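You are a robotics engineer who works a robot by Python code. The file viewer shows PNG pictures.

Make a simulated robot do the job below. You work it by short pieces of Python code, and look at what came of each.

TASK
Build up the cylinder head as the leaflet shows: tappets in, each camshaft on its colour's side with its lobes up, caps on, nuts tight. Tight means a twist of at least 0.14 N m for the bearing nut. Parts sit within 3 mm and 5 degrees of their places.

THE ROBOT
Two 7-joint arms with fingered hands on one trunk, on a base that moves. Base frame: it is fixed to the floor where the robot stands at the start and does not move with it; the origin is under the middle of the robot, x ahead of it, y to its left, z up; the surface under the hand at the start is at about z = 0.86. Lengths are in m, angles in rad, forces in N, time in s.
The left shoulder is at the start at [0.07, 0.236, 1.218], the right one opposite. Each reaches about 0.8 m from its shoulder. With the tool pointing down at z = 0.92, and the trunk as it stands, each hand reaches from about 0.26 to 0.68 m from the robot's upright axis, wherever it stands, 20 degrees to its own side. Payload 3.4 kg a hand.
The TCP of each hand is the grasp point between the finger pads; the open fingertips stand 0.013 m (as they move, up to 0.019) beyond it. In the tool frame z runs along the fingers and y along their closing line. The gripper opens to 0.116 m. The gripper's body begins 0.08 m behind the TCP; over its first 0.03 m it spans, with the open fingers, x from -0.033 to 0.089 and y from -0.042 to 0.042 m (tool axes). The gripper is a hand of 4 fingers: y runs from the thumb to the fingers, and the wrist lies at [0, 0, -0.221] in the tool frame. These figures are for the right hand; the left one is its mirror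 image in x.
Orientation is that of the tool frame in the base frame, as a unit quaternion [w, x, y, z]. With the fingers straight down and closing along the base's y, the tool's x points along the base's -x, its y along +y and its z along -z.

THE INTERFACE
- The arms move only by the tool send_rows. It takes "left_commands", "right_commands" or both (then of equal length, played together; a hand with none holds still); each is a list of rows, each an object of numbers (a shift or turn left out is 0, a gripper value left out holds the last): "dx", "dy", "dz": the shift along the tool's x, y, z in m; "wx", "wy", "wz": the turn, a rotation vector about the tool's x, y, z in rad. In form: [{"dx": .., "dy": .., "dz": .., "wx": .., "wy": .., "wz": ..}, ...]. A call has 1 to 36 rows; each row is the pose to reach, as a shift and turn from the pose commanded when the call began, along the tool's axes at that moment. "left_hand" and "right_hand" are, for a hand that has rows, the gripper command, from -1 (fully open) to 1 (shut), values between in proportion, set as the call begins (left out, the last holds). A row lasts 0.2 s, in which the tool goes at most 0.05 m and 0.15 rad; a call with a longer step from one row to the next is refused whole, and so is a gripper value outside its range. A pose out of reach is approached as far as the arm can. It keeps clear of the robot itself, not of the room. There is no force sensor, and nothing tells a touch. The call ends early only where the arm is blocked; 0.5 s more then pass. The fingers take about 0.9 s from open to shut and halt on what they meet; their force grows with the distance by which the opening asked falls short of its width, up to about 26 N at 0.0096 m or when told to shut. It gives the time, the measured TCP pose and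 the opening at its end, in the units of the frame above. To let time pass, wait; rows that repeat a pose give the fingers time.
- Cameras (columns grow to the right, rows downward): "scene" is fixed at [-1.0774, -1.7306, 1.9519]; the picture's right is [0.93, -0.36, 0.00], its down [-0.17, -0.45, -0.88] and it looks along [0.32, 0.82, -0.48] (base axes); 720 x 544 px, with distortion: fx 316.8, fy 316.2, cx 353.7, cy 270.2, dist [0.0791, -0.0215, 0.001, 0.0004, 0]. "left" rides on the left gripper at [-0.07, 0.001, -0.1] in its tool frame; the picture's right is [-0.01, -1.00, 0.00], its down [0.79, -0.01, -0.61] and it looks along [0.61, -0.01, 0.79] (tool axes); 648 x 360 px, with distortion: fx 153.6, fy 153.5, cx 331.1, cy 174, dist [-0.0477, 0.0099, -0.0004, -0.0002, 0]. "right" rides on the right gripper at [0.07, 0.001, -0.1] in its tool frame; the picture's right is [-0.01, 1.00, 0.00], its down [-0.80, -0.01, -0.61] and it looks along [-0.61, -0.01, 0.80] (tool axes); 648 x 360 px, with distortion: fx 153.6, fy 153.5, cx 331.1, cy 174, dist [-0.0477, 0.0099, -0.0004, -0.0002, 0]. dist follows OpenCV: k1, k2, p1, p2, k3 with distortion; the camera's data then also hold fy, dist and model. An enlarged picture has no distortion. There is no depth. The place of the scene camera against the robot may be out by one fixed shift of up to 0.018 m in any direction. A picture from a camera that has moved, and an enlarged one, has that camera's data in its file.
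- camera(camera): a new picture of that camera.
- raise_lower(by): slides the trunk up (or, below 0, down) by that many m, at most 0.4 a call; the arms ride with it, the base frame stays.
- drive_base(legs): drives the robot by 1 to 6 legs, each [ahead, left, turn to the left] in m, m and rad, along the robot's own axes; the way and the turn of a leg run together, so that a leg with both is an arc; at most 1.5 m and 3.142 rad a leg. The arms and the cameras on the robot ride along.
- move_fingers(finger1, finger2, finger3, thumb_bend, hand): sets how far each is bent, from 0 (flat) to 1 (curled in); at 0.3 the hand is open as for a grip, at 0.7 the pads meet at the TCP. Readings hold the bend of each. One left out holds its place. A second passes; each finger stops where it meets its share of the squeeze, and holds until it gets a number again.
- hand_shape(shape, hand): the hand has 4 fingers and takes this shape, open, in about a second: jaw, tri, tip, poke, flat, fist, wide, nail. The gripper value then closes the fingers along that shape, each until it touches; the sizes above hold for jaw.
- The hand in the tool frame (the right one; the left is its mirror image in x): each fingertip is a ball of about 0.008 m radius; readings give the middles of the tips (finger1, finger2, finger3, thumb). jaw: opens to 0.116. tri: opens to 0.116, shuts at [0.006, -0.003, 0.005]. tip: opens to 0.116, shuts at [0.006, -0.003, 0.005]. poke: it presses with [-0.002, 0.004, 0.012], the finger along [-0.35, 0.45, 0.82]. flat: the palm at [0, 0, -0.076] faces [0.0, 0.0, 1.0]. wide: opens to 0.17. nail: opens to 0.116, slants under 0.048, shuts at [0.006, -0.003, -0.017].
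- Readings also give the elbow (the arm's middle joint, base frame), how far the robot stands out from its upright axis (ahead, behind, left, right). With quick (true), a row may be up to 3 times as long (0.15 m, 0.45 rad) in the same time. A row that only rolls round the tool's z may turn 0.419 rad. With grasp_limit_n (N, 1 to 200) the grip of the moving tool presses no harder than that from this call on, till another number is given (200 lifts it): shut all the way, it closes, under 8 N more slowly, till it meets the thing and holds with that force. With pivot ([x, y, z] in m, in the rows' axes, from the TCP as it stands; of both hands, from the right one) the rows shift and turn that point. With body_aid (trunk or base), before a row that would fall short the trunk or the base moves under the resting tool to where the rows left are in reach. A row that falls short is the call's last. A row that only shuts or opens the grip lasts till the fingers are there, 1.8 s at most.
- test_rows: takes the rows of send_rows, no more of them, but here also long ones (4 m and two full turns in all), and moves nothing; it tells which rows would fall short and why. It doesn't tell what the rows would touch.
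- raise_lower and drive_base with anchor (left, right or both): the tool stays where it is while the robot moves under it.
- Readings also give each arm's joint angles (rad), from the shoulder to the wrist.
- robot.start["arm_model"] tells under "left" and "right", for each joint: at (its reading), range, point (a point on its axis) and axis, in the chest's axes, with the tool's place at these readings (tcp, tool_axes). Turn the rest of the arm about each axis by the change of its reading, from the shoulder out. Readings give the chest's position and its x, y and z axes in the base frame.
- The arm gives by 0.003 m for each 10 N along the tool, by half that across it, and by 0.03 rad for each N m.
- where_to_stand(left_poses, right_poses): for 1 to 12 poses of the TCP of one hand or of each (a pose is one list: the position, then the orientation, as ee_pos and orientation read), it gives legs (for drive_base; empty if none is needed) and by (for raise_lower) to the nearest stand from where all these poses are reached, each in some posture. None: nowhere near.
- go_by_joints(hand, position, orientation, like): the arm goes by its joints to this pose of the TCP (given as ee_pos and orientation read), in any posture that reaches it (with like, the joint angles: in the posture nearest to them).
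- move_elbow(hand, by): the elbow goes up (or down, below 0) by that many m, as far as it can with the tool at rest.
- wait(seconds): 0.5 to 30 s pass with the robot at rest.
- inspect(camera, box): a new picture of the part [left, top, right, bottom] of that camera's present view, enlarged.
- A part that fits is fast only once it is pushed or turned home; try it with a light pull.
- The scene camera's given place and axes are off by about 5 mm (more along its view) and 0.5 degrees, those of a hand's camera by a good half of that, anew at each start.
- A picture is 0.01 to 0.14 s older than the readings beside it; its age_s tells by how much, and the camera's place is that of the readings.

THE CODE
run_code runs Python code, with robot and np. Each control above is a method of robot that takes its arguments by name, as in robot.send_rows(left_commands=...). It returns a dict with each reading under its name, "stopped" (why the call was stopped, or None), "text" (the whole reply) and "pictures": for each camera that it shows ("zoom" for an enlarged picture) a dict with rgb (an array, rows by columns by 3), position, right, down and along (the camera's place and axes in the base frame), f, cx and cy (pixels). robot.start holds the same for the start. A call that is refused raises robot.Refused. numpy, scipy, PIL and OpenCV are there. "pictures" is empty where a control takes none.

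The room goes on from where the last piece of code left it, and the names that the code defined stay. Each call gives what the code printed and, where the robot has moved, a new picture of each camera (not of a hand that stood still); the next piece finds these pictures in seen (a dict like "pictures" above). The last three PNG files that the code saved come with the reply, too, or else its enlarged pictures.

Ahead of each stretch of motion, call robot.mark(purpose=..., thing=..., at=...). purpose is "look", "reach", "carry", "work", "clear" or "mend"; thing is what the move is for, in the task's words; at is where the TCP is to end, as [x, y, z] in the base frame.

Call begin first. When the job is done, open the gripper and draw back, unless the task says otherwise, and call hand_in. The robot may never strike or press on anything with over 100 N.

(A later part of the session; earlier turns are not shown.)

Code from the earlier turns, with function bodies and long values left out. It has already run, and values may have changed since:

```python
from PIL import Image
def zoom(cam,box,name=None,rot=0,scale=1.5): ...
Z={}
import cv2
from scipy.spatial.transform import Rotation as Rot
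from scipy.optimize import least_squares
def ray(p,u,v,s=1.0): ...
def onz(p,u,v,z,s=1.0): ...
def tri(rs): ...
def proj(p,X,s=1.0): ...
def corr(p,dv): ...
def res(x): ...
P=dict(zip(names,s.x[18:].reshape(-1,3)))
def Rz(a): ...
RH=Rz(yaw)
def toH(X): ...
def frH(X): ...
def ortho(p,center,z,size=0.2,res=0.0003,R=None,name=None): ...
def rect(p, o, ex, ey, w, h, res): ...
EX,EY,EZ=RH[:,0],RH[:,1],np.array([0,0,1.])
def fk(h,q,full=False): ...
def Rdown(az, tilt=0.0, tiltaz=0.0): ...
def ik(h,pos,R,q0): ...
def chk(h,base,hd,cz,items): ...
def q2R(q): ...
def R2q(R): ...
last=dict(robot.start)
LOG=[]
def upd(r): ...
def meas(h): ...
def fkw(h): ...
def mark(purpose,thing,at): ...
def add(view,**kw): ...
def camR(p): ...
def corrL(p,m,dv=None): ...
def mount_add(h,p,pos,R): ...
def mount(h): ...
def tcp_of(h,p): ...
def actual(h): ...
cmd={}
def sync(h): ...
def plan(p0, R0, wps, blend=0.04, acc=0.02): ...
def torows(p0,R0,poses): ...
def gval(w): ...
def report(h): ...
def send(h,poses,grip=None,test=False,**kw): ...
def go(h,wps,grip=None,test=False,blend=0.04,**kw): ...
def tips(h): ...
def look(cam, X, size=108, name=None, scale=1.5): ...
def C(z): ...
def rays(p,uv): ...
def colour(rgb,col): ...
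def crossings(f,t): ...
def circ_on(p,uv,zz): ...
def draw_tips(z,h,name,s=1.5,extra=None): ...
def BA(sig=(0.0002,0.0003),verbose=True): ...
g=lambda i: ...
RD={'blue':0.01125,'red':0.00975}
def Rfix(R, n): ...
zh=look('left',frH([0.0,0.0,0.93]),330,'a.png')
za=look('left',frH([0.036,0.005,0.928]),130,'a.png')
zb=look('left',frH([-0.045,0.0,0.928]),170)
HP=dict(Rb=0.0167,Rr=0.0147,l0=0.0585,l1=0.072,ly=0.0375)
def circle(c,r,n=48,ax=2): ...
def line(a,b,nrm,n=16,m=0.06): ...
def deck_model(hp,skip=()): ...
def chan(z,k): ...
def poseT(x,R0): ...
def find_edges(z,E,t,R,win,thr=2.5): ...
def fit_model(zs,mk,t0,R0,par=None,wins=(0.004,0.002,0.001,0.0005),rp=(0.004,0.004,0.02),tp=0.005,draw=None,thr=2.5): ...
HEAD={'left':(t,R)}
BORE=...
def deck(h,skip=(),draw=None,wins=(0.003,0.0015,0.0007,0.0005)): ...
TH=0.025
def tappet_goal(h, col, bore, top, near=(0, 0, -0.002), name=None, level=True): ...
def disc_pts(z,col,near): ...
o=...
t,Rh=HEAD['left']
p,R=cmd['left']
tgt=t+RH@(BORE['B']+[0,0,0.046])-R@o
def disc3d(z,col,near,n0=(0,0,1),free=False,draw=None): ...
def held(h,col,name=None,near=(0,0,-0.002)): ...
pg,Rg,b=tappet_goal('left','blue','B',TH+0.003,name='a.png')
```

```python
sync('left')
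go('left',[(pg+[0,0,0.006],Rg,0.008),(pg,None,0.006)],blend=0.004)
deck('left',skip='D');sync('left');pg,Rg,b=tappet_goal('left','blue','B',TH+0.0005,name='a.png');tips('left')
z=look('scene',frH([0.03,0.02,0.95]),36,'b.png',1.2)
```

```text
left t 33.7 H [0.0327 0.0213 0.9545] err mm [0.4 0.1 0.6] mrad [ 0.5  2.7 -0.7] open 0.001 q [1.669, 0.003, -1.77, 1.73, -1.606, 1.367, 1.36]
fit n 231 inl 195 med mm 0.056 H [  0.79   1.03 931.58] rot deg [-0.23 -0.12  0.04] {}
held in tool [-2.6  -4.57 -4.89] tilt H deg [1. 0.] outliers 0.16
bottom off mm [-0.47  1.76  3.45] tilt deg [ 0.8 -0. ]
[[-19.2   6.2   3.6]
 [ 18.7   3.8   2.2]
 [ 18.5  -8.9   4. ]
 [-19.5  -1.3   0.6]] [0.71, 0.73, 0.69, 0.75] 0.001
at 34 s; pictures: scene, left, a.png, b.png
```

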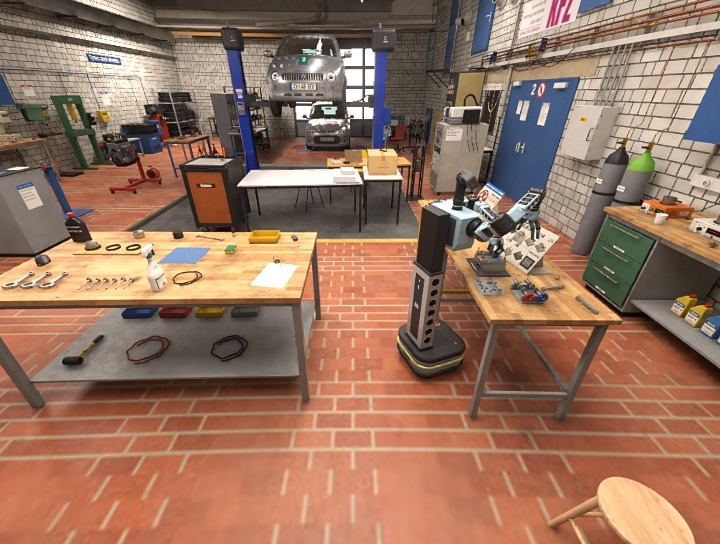

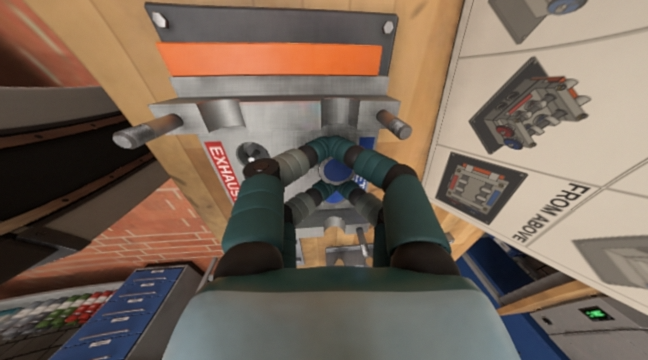

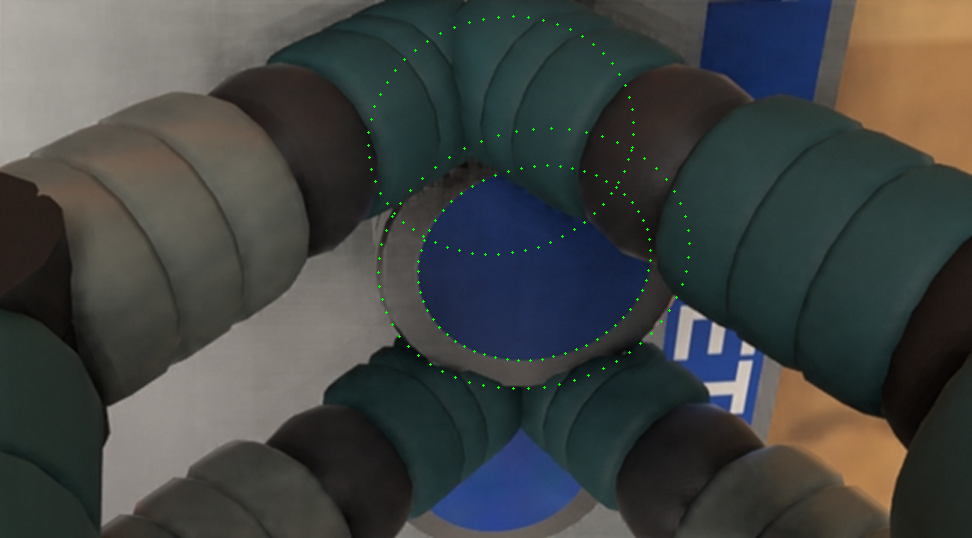

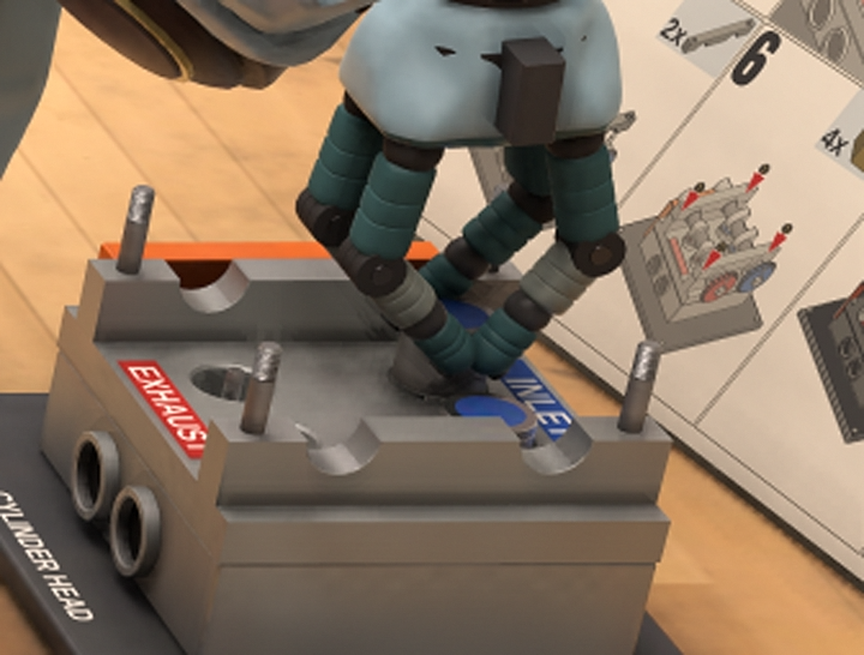

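```python
WP=dict(wz=0.027,wi=0.053,wo=0.071,wx=0.0745,sr=0.012,sz=0.057,rs=0.0036)
def wall_model(q,sides=(1,),studs=True):
    E=[];z=q['wz']
    for s in sides:
        for xa,xb in((-q['wx'],-0.036-q['sr']),(-0.036+q['sr'],0.036-q['sr']),(0.036+q['sr'],q['wx'])):
            for y,n in((q['wi'],-1),(q['wo'],1)): E.append((*line([xa,s*y,z],[xb,s*y,z],[0,s*n,0],10,0.1),'abs'))
            for x,n in((xa,-1),(xb,1)): E.append((*line([x,s*q['wi'],z],[x,s*q['wo'],z],[n,0,0],8,0.12),'abs'))
        if studs:
            for x in(-1,1): E.append((*circle([0.064*x,0.062*s,q['sz']],q['rs'],20),'abs'))
    return E
t0,R0=frH([0.00103,0.00224,0.93107]),Rot.from_rotvec(RH@np.radians([-0.13,0.33,-0.03])).as_matrix()@RH
t,R,wp=fit_model([zh,za,zb],lambda q:deck_model(HP)+wall_model(q),t0,R0,WP,wins=(0.002,0.001,0.0005),rp=(0.01,0.01,0.02),draw='a.png')
t,R=HEAD['left'];zs=[look('left',t+RH@[0,0.04,0.02],360),look('left',t+R@[0.045,0.05,0.02],170),look('left',t+R@[-0.045,0.05,0.02],200),look('left',t+R@[-0.045,0,0],170),look('left',t+R@[0.045,0,0],170)]
t,R,wp2=fit_model(zs,lambda q:deck_model(HP,'BD')+wall_model(q),t,R,wp,wins=(0.002,0.001,0.0005),rp=(0.01,0.01,0.02),draw='b.png')
```

```text
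fit n 722 inl 636 med mm 0.054 H [  1.03   2.24 931.09] rot deg [-0.02 -0.04  0.01] {'wz': np.float64(24.75), 'wi': np.float64(52.97), 'wo': np.float64(49.93), 'wx': np.float64(73.6), 'sr': np.float64(11.36), 'sz': np.float64(56.3), 'rs': np.float64(2.94)}
fit n 549 inl 474 med mm 0.058 H [  0.77   1.03 931.57] rot deg [-0.05 -0.01  0.04] {'wz': np.float64(15.32), 'wi': np.float64(49.8), 'wo': np.float64(46.98), 'wx': np.float64(79.6), 'sr': np.float64(10.54), 'sz': np.float64(56.34), 'rs': np.float64(3.0)}
at 34 s; pictures: a.png, b.png
```

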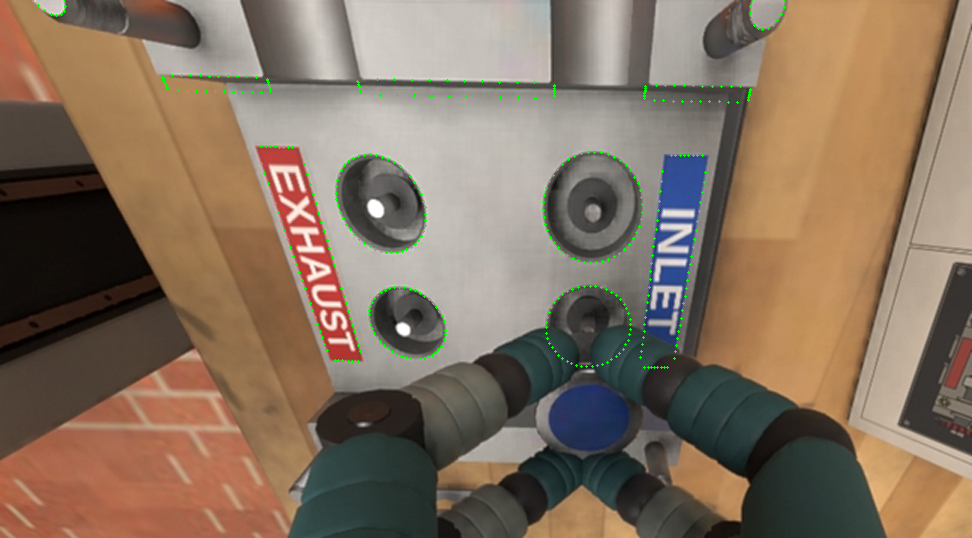

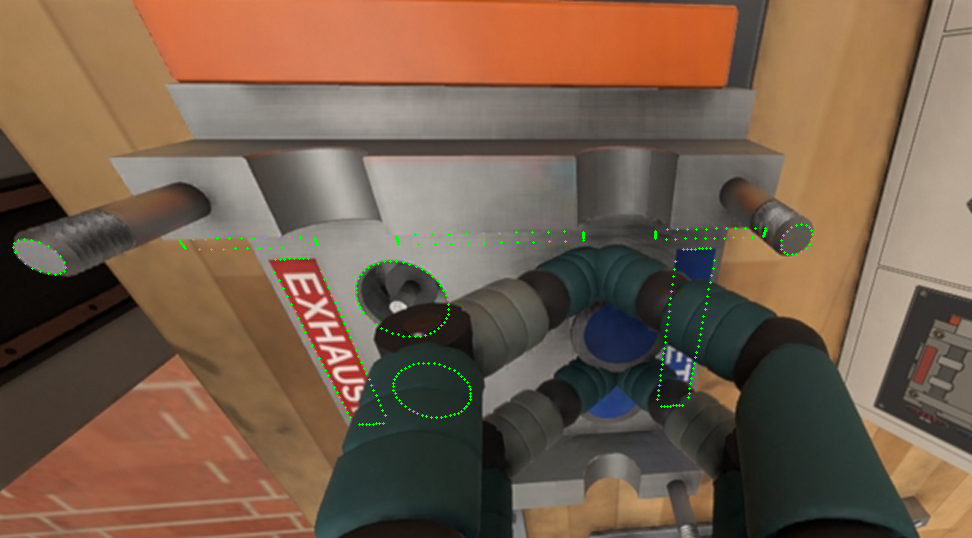

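```python
WP.update(sz=0.0563,rs=0.003)
t,R,wp2=fit_model(zs,lambda q:deck_model(HP,'BD')+wall_model({**WP,**q}),t,R,{k:WP[k] for k in('wz','wi','wo','wx','sr')},wins=(0.002,0.001,0.0005),rp=(0.01,0.01,0.02))
WP.update(wp2);HEAD['left']=(t,R)
def deck(h,skip=(),draw=None,wins=(0.003,0.0015,0.0007,0.0005),sides=(1,-1)):
    t,R=HEAD[h];cy=(actual(h)[0]-actual(h)[1][:,0]*(0.07 if h=='left' else -0.07)-t)@R[:,1];s=np.sign(cy)
    zs=[look(h,t+R@[0,0.03*s,0.02],360),look(h,t+R@[0.045,0,0],170),look(h,t+R@[-0.045,0,0],170),look(h,t+R@[0.05,0.06*s,0.04],170),look(h,t+R@[-0.05,0.06*s,0.04],200)]
    t,R,_=fit_model(zs,lambda q:deck_model(HP,skip)+wall_model(WP,sides),t,R,wins=wins,rp=(0.01,0.01,0.02),draw=draw);HEAD[h]=(t,R);return t,R,zs
sync('left');pg,Rg,b=tappet_goal('left','blue','B',TH+0.001)
go('left',[(pg,Rg,0.003),(pg+[0,0,-0.0075],None,0.003)],blend=0.0005)
deck('left',skip='BD',draw='b.png');pg,Rg,b=tappet_goal('left','blue','B',TH,name='a.png');tips('left')
```

```text
fit n 648 inl 588 med mm 0.052 H [  0.76   1.04 931.59] rot deg [ 0.02 -0.03  0.01] {'wz': np.float64(24.26), 'wi': np.float64(53.0), 'wo': np.float64(71.04), 'wx': np.float64(74.98), 'sr': np.float64(12.18)}
held in tool [-2.57 -4.56 -4.87] tilt H deg [ 0.9 -0. ] outliers 0.16
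bottom off mm [-0.39  1.69  3.41] tilt deg [ 0.8 -0.1]
left t 35.0 H [0.0334 0.0233 0.9446] err mm [0.5 3.7 0.1] mrad [-1.4  0.7 -0.2] open 0.0009 q [1.655, -0.002, -1.789, 1.73, -1.635, 1.346, 1.375]
fit n 648 inl 566 med mm 0.059 H [  1.37   3.97 931.56] rot deg [ 0.08  0.08 -0.06] {}
held in tool [-2.72 -4.64 -5.02] tilt H deg [0.4 0.2] outliers 0.15
bottom off mm [-0.14  0.86 -6.24] tilt deg [0.2 0.2]
[[-19.2   6.8   2.8]
 [ 19.3   3.1   1.6]
 [ 18.5  -8.9   4. ]
 [-19.5  -1.3   0.6]] [0.71, 0.73, 0.7, 0.75] 0.0009
at 35 s; pictures: scene, left, b.png, a.png
```

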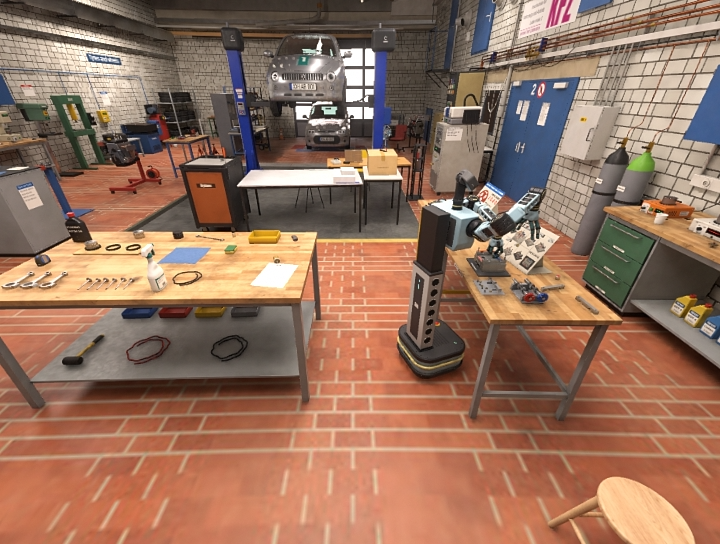

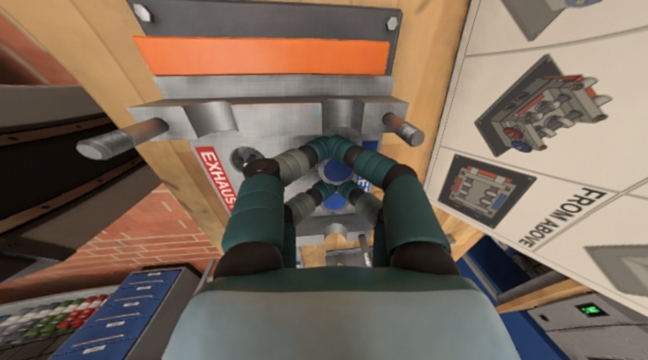

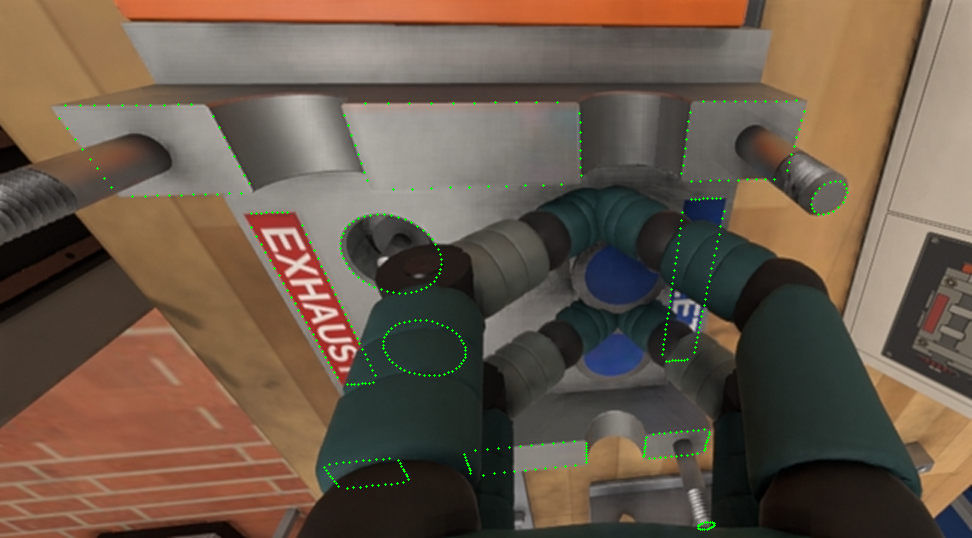

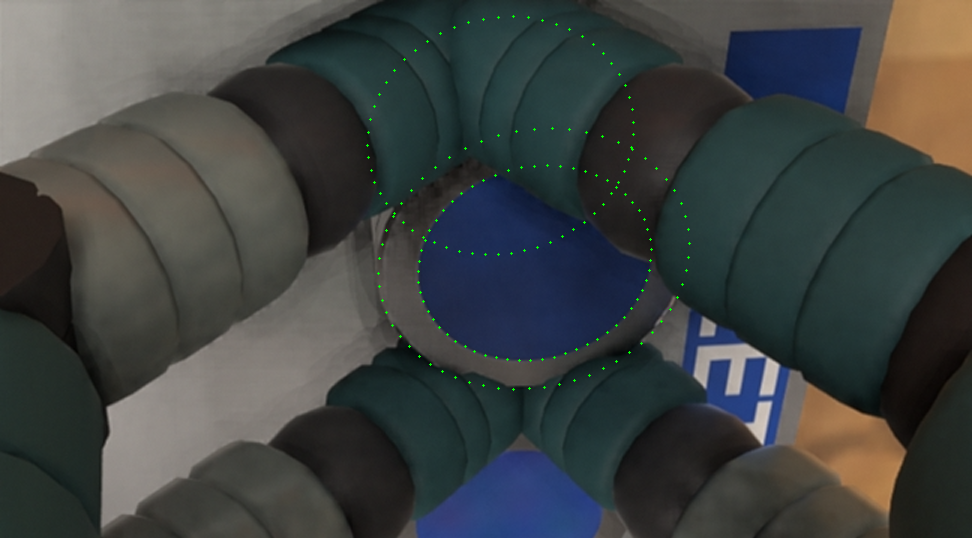

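```python
HN=frH([0.0007,0.0024,0.9314])   # mean head place so far
def resync(h):
    # true hand pose from the head fit, free of the pose noise
    t,Rh=HEAD[h];p,R=actual(h);dR=RH@Rh.T;cmd[h]=(HN+dR@(p-t),dR@R);HEAD[h]=(HN.copy(),RH.copy());return cmd[h]
p,R=resync('left')
tgt=frH([-0.0095,0.1838,0.8872])-Rdown(-90)@[-0.019,0,0]
mark('clear','blue tappet',p+[0,0,0.08])
go('left',[(p+[0,0,0.004],None,0.002),(p+[0,0,0.085],Rdown(-90),0.035),(np.r_[tgt[:2],1.03],None),(tgt+[0,0,0.03],None,0.04)],grip=gval(0.042),blend=0.03)
o,n,z=held('left','red','a.png',near=(-0.019,0,0.028));pos,R=actual('left');print(toH(pos+R@o))
z=look('scene',frH([0.0,0.0,0.94]),40,'b.png',1.2)
```

```text
left t 37.9 H [-0.0076  0.1634  0.916 ] err mm [ 1.9 -1.4 -1.2] mrad [-3.1  5.6 -1.5] open 0.0425 q [1.566, 0.524, -1.822, 2.021, -1.684, 1.342, 1.141]
held in tool [-17.14   1.11  33.55] tilt H deg [0.2 0.3] outliers 0.0
[-0.0089  0.1804  0.8824]
at 38 s; pictures: scene, left, a.png, b.png
```

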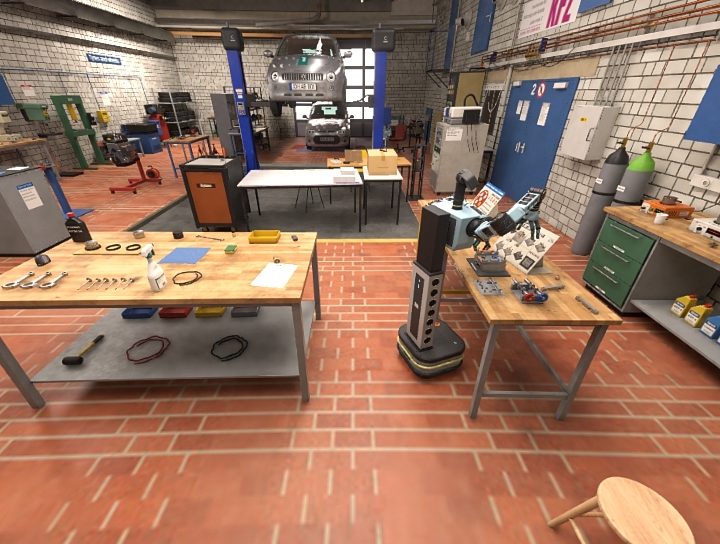

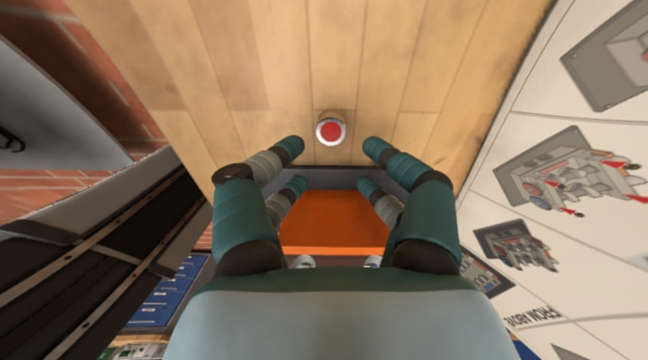

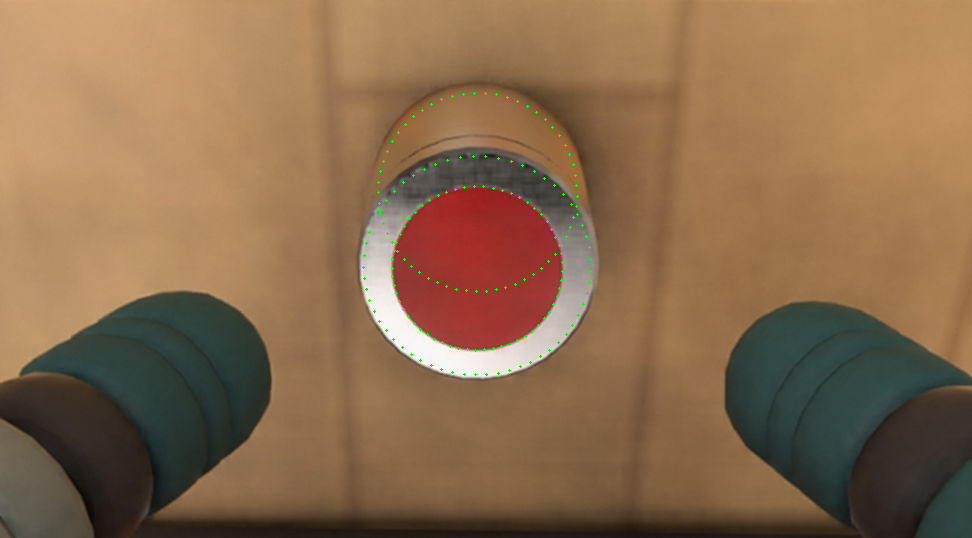

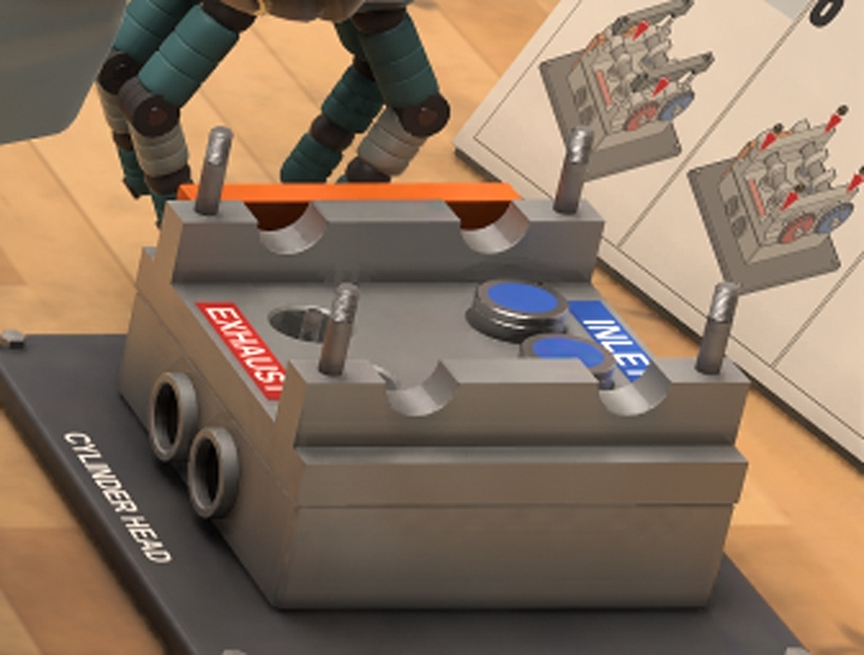

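```python
RD.update(blue=0.0112,red=0.0092)
o,n,z=held('left','red',near=(-0.019,0,0.028));pos,R=sync('left');c=pos+R@o;print(toH(c))
mark('reach','red tappet',c-Rdown(-90)@[-0.020,-0.0005,-0.002])
go('left',[(c-Rdown(-90)@[-0.020,-0.0005,-0.002],Rdown(-90),0.012)])
o,n,z=held('left','red',near=(-0.019,0,-0.002))
if abs(o[0]+0.020)<0.002 and abs(o[1])<0.003:
    r=upd(robot.move_fingers(finger1=0.7,thumb_bend=0.7,hand='left'));print(r['time_s']);tips('left')
    o,n,z=held('left','red','a.png',near=(-0.019,0,-0.002))
```

```text
held in tool [-20.23   1.15  26.05] tilt H deg [0.2 0.3] outliers 0.0
[-0.0089  0.1835  0.8899]
left t 39.0 H [-0.0098  0.1648  0.8869] err mm [-0.5  1.3 -1.1] mrad [-2.6 -3.5 -2.7] open 0.0425 q [1.524, 0.508, -1.881, 2.0, -1.756, 1.281, 1.154]
held in tool [-20.01  -0.56  -2.34] tilt H deg [-0.   0.1] outliers 0.0
40.4
[[-18.9  27.1   8.5]
 [ 18.9  29.1   4.8]
 [ 18.8 -28.3   4.7]
 [-18.7 -10.6   5.1]] [0.56, 0.55, 0.55, 0.7] 0.0232
held in tool [-20.52   6.93  -2.24] tilt H deg [-3.1 -0.4] outliers 0.0
at 40 s; pictures: scene, left, a.png
```

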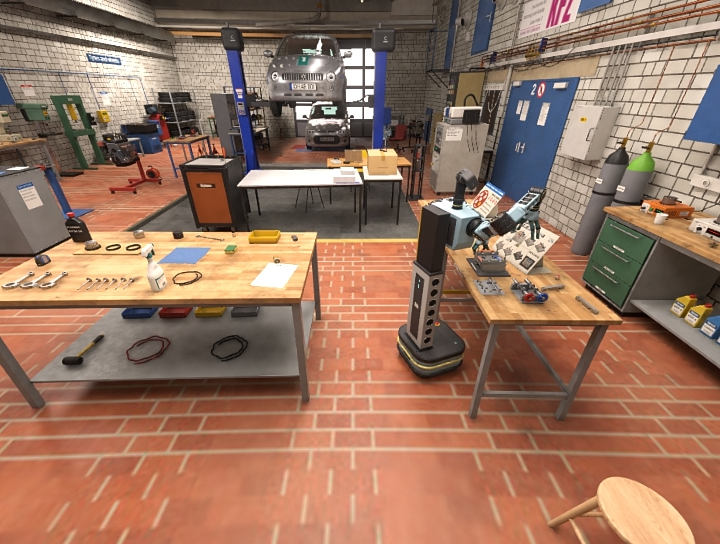

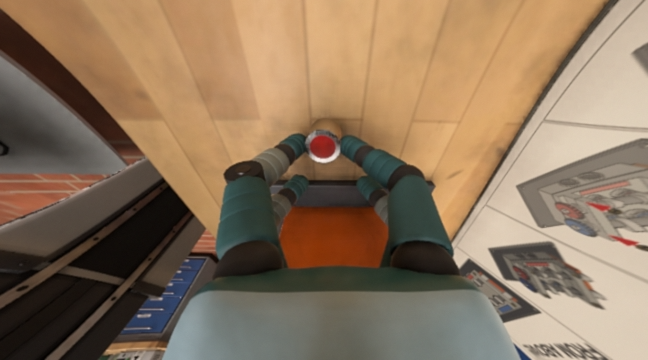

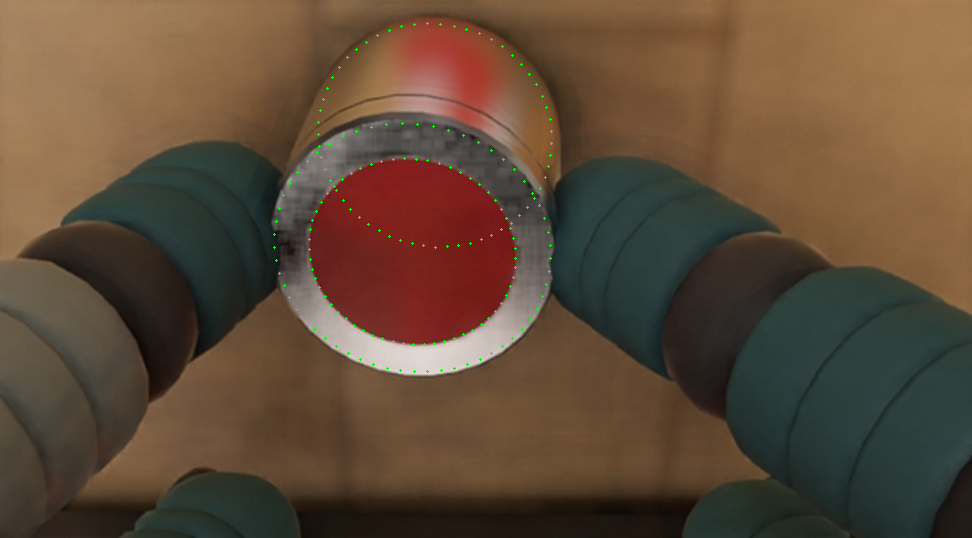

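```python
p,R=cmd['left'];Rg=Rfix(R,n);tgt=HN+RH@(BORE['A']+[0,0,0.044])-Rg@o
mark('carry','red tappet',tgt+[0,0,-0.024])
go('left',[(p+[0,0,0.02],None,0.015),(np.r_[p[:2],1.03],Rg),(np.r_[tgt[:2],1.03],None),(tgt,None,0.02)],blend=0.035)
tips('left')
deck('left',skip='BD',draw='b.png');pg,Rg,b=tappet_goal('left','red','A',TH+0.003,near=o,name='a.png')
```

```text
left t 43.4 H [-0.0308  0.0032  0.9719] err mm [-2.2  0.3 -1. ] mrad [ 0.5 -0.5 -3.7] open 0.0228 q [1.669, 0.007, -1.716, 1.831, -1.459, 1.405, 1.431]
[[-19.5  31.5   8.1]
 [ 18.9  29.1   4.8]
 [ 18.8 -28.3   4.7]
 [-18.8  -5.9   2.3]] [0.53, 0.55, 0.55, 0.72] 0.0228
fit n 755 inl 617 med mm 0.061 H [  0.11   2.22 930.04] rot deg [-0.04  0.05  0.01] {}
held in tool [-20.49  12.44  -2.7 ] tilt H deg [-7.9  0.8] outliers 0.0
bottom off mm [-3.69  0.16 20.36] tilt deg [-7.8  0.8]
at 43 s; pictures: scene, left, b.png, a.png
```

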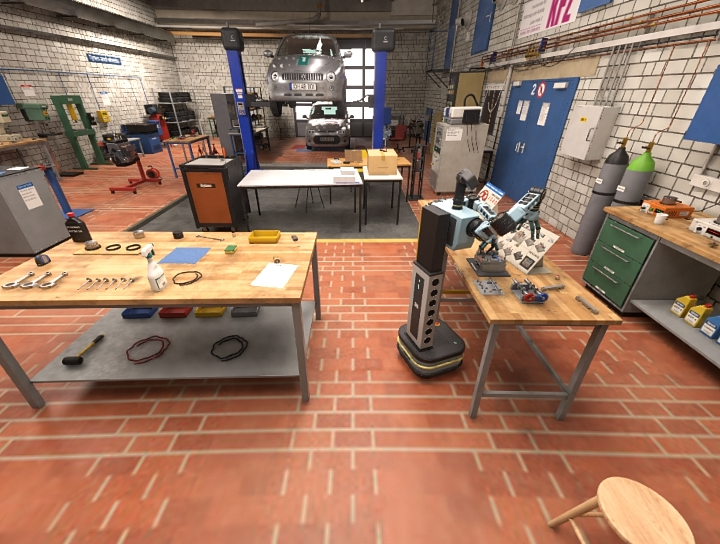

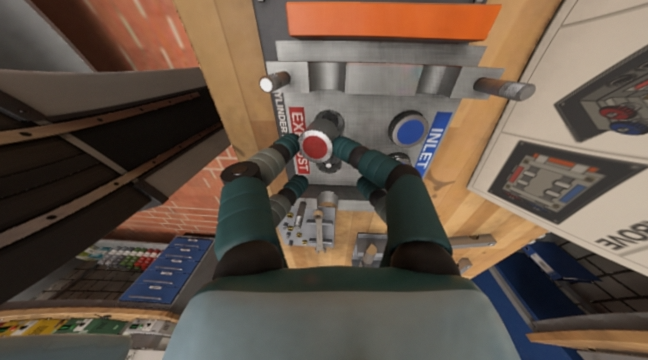

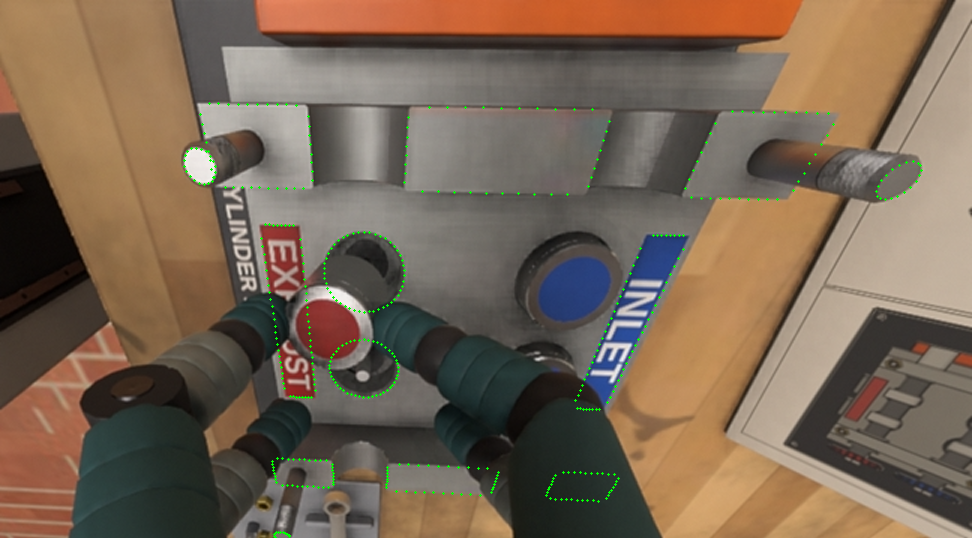

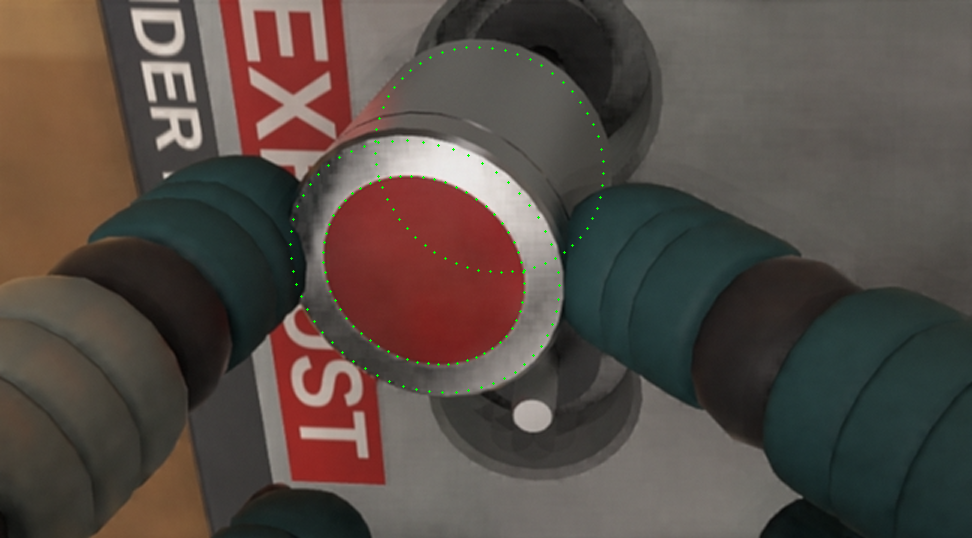

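```python
import time
time.sleep(1.0)
pg,Rg,b=tappet_goal('left','red','A',TH+0.003,near=(-0.0205,0.012,-0.003))
r=robot.test_rows(left_commands=[{'dz':0.0}]);print(r['text'])
pos,R=actual('left');t,Rh=HEAD['left']
for k,tp in enumerate(last['left_fingertips']): print(k,np.round(Rh.T@(pg+Rg@np.array(tp)-t)*1000,1))
print(LOG[-2]['text'])
```

```text
held in tool [-20.46  12.5   -2.63] tilt H deg [-7.9  0.8] outliers 0.0
bottom off mm [-3.74  0.13 20.29] tilt deg [-7.9  0.8]
every row is in reach
left fingertips at the last pose, as now bent (base frame): [[0.456, -0.2, 0.967], [0.445, -0.236, 0.97], [0.499, -0.257, 0.967], [0.491, -0.214, 0.97]]
0 [-56.7  20.2  21.1]
1 [-53.9 -18.3  23.5]
2 [  2.5 -18.3  12.8]
3 [-18.9  19.3  19.7]
time_s: 40.4
left_ee_pos: [0.5544, -0.0865, 0.8884]
left_orientation: [0.0, -0.565, 0.825, -0.002]
left_opening: 0.0232
left_shape: fingers
left_bend: [0.56, 0.55, 0.55, 0.7]
left_fingertips: [[-0.0189, 0.0271, 0.0085], [0.0189, 0.0291, 0.0048], [0.0188, -0.0283, 0.0047], [-0.0187, -0.0106, 0.0051]]
left_joint angles: [1.525, 0.508, -1.88, 2.0, -1.754, 1.283, 1.155]
left_elbow: [0.5113, 0.205, 1.1983]
right_ee_pos: [0.4342, -0.5062, 1.2336]
right_orientation: [-0.001, -0.001, 1.0, 0.001]
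right_opening: 0.1158
right_shape: jaw
right_bend: [0.3, 0.3, 0.3, 0.3]
right_fingertips: [[0.0185, 0.0658, 0.0045], [-0.019, 0.0656, 0.0044], [-0.0189, -0.066, 0.0054], [0.0192, -0.0664, 0.005]]
right_joint angles: [0.808, 2.25, -0.175, 2.18, -0.744, 1.833, 1.948]
right_elbow: [0.1579, -0.5942, 1.3555]
trunk travel left (down, up): [-0.725, 0.215]
robot x, y, heading: [0.1892, -0.1415, 0.006]
stands out: [0.422, 0.263, 0.409, 0.528]
chest position: [0.1936, -0.142, 1.2216]
chest axes: [[1.0, 0.0001, -0.0016], [-0.0001, 1.0, 0.001], [0.0016, -0.001, 1.0]]
at 43 s; pictures: scene, 279_zoom.png
```

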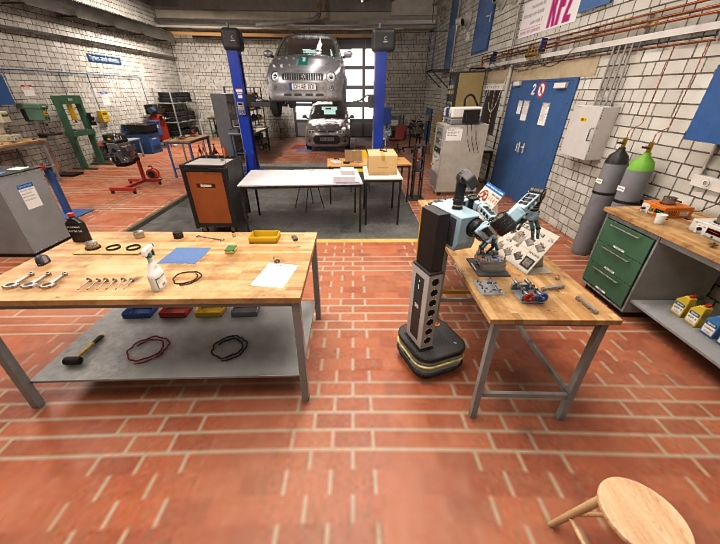

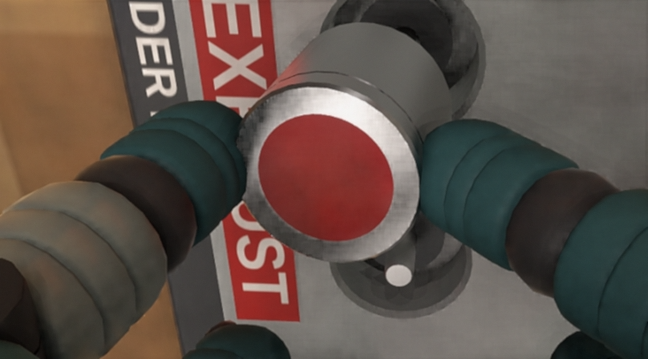

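```python
r=upd(robot.move_fingers(finger3=0.71,hand='left'));tips('left')
deck('left',skip='BD');sync('left');pg,Rg,b=tappet_goal('left','red','A',TH+0.003,near=(-0.0205,0.012,-0.003))
if abs(b[2]-0.02)<0.004:
    go('left',[(pg+[0,0,0.006],Rg,0.008),(pg,None,0.006)],blend=0.004)
    deck('left',skip='BD');sync('left');pg,Rg,b=tappet_goal('left','red','A',TH+0.001,near=(-0.0205,0.012,-0.003),name='a.png');tips('left')
```

```text
[[-19.7  27.2   8.1]
 [ 18.9  29.1   4.8]
 [ 18.3 -22.2   5.6]
 [-19.5 -10.6   5.9]] [0.56, 0.55, 0.6, 0.7] 0.0226
fit n 791 inl 665 med mm 0.063 H [  0.09   2.23 930.06] rot deg [ 0.01  0.02 -0.  ] {}
held in tool [-20.43   6.91  -1.33] tilt H deg [ 0.4 -0. ] outliers 0.0
bottom off mm [-1.77  0.56 18.45] tilt deg [ 0.3 -0.1]
left t 45.4 H [-0.0289  0.0042  0.9567] err mm [0.2 1.4 0.1] mrad [ 0.  -2.7 -0.1] open 0.0226 q [1.649, -0.002, -1.747, 1.822, -1.494, 1.379, 1.435]
fit n 735 inl 613 med mm 0.064 H [  0.32   3.61 929.98] rot deg [-0.11 -0.06  0.  ] {}
held in tool [-20.56   8.97  -1.73] tilt H deg [-1.3  1.9] outliers 0.0
bottom off mm [-1.49 -0.67  3.72] tilt deg [-1.3  1.8]
[[-18.6  29.1   8.1]
 [ 18.9  29.1   4.8]
 [ 18.7 -20.7   6.1]
 [-18.   -9.3   4.5]] [0.55, 0.55, 0.61, 0.7] 0.0226
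at 45 s; pictures: scene, left, a.png
```

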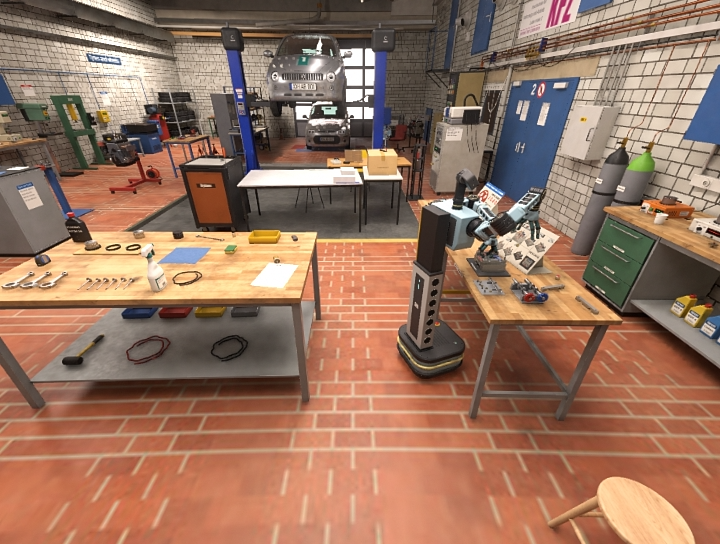

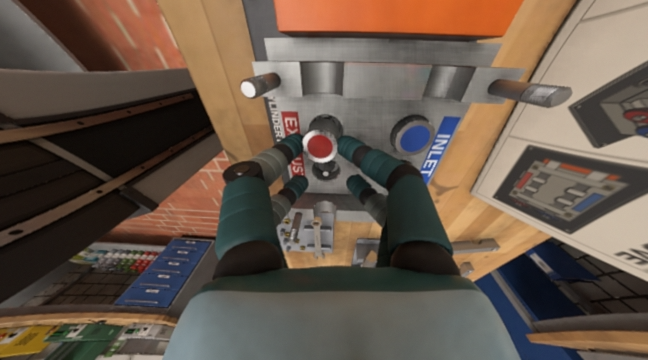

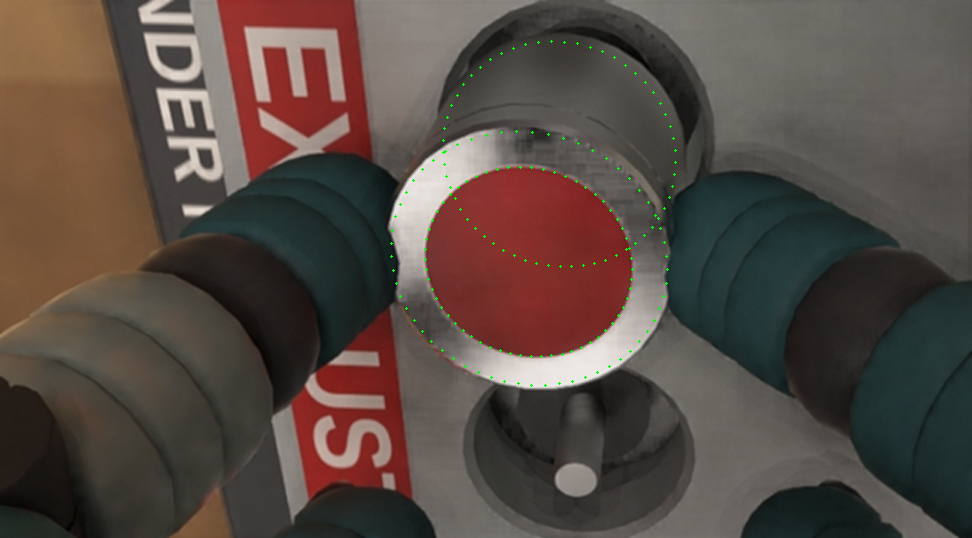

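```python
pg2=pg+RH@[0.0006,0,0]
go('left',[(pg2,Rg,0.004),(pg2+[0,0,-0.007],None,0.004)],blend=0.0005)
deck('left',skip='ABD');pg,Rg,b=tappet_goal('left','red','A',TH,near=(-0.0205,0.01,-0.003),name='a.png');tips('left')
```

```text
left t 46.7 H [-0.0264  0.0037  0.9478] err mm [-0.  -0.4  1.7] mrad [ 3.1 -0.1 -1.7] open 0.0233 q [1.634, -0.042, -1.768, 1.763, -1.482, 1.4, 1.412]
fit n 604 inl 524 med mm 0.054 H [  1.16   3.19 930.84] rot deg [-0.03 -0.09 -0.01] {}
held in tool [-24.76   7.98  -7.43] tilt H deg [ 3.4 12. ] outliers 0.0
bottom off mm [-0.28 -1.06  1.28] tilt deg [ 3.4 11.6]
[[-19.6  27.7   8.5]
 [ 18.9  29.1   4.8]
 [ 18.1 -15.3   4.6]
 [-19.   -9.5   6. ]] [0.55, 0.55, 0.65, 0.7] 0.0233
at 47 s; pictures: scene, left, a.png
```

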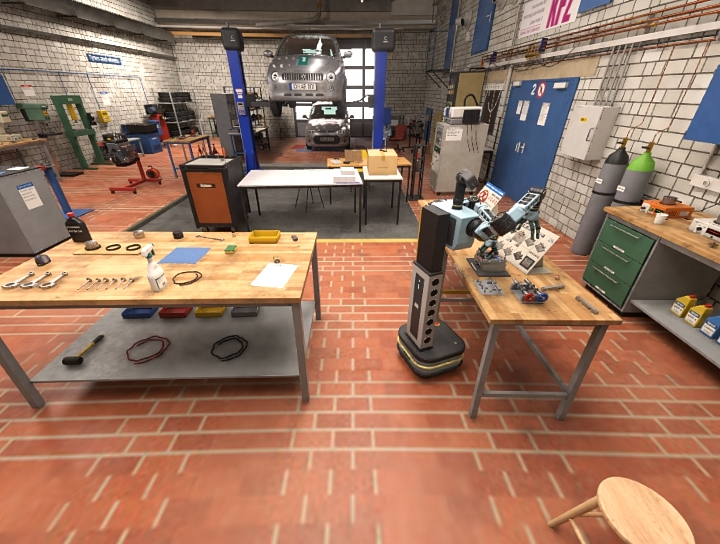

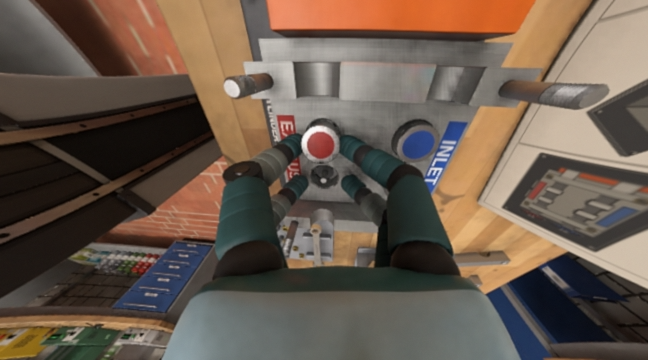

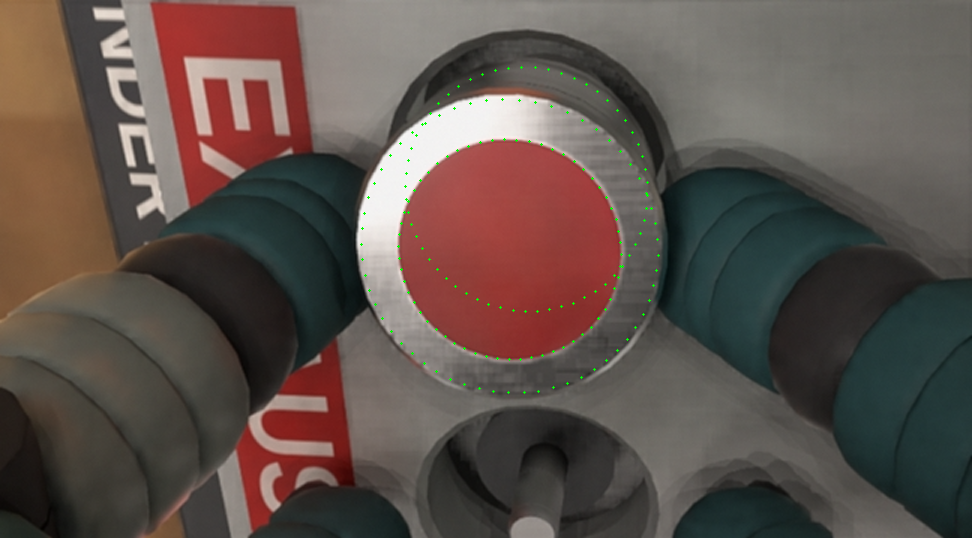

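```python
zz=Z['l3_b1'];zz['cam']='left';c,tl,_=disc3d(zz,'blue',P['b1']+[0,0,0.002],free=True)
g=rect(C(zz),c+RH@[0,0.015,-0.015],EX,EZ,0.02,0.05,0.0001);Image.fromarray(g).save('b.png')
zz=Z['l2_b1'];zz['cam']='left';c,tl,_=disc3d(zz,'blue',P['b1']+[0,0,0.002],free=True)
g2=rect(C(zz),c+RH@[0,0.015,-0.015],EX,EZ,0.02,0.05,0.0001);Image.fromarray(np.hstack([g,g2])).save('b.png')
TH=0.028
p,R=sync('left');mark('mend','red tappet',p+RH@[0,0.0013,-0.0015])
go('left',[(p+RH@[0.0003,0.0015,0],None,0.002),(p+RH@[0.0003,0.0015,-0.0016],None,0.001)],blend=0.0002)
deck('left',skip='ABD');pg,Rg,b=tappet_goal('left','red','A',TH,near=(-0.024,0.008,-0.007),name='a.png');tips('left')
```

```text
left t 47.5 H [-0.0264  0.005   0.9468] err mm [-0.3 -0.1  0.6] mrad [-1.7  1.4  0.4] open 0.0229 q [1.632, -0.035, -1.77, 1.768, -1.484, 1.396, 1.41]
fit n 568 inl 485 med mm 0.05 H [  0.53   3.45 930.6 ] rot deg [ 0.04  0.08 -0.07] {}
held in tool [-24.02   8.66  -8.2 ] tilt H deg [ 3.1 12.1] outliers 0.0
bottom off mm [-0.34 -1.37 -1.7 ] tilt deg [ 3.  11.7]
[[-19.3  28.4   7.6]
 [ 18.9  29.1   4.8]
 [ 19.4 -10.4   5.6]
 [-18.5  -8.6   3.8]] [0.55, 0.55, 0.69, 0.68] 0.0229
at 48 s; pictures: scene, b.png, a.png
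```

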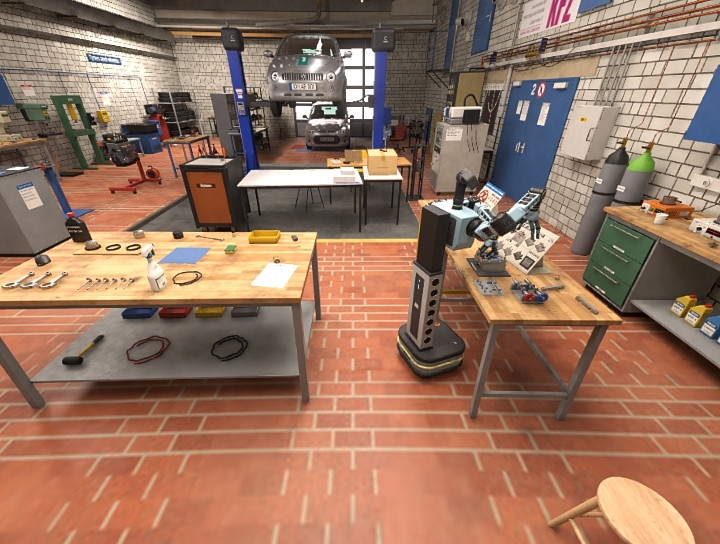

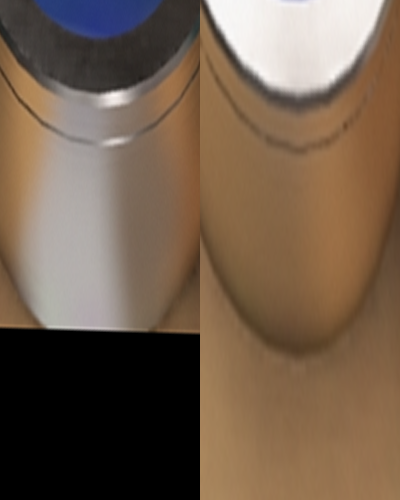

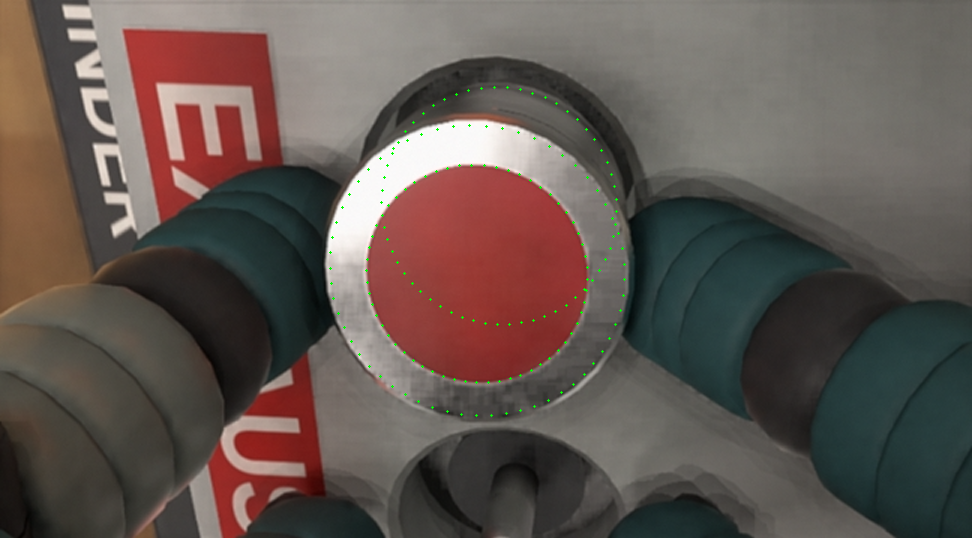

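```python
t,Rh=HEAD['left'];X=t+Rh@(BORE['B']+[0,0,0.0105]);z=look('left',X,108);c,tl,bad=disc3d(z,'blue',X,free=True,draw='a.png');o_=C(z)['position']
for r_ in(0.0110,0.0112,0.0114): print(r_,Rh.T@(o_+(c-o_)*r_/RD['blue']-t)*1000)
print(np.degrees(np.r_[tl,0]@Rh),bad)
z=look('scene',frH([-0.03,0.02,0.945]),24,'b.png',1.3)
z=look('right',frH([-0.036,0.02,0.94]),40,'c.png')
```

```text
0.011 [33.9543 23.1075 14.3405]
0.0112 [34.9618 22.2432 12.4672]
0.0114 [35.9693 21.3789 10.594 ]
[0.1016 0.1027 0.0002] 0.0
at 48 s; pictures: a.png, b.png, c.png
```

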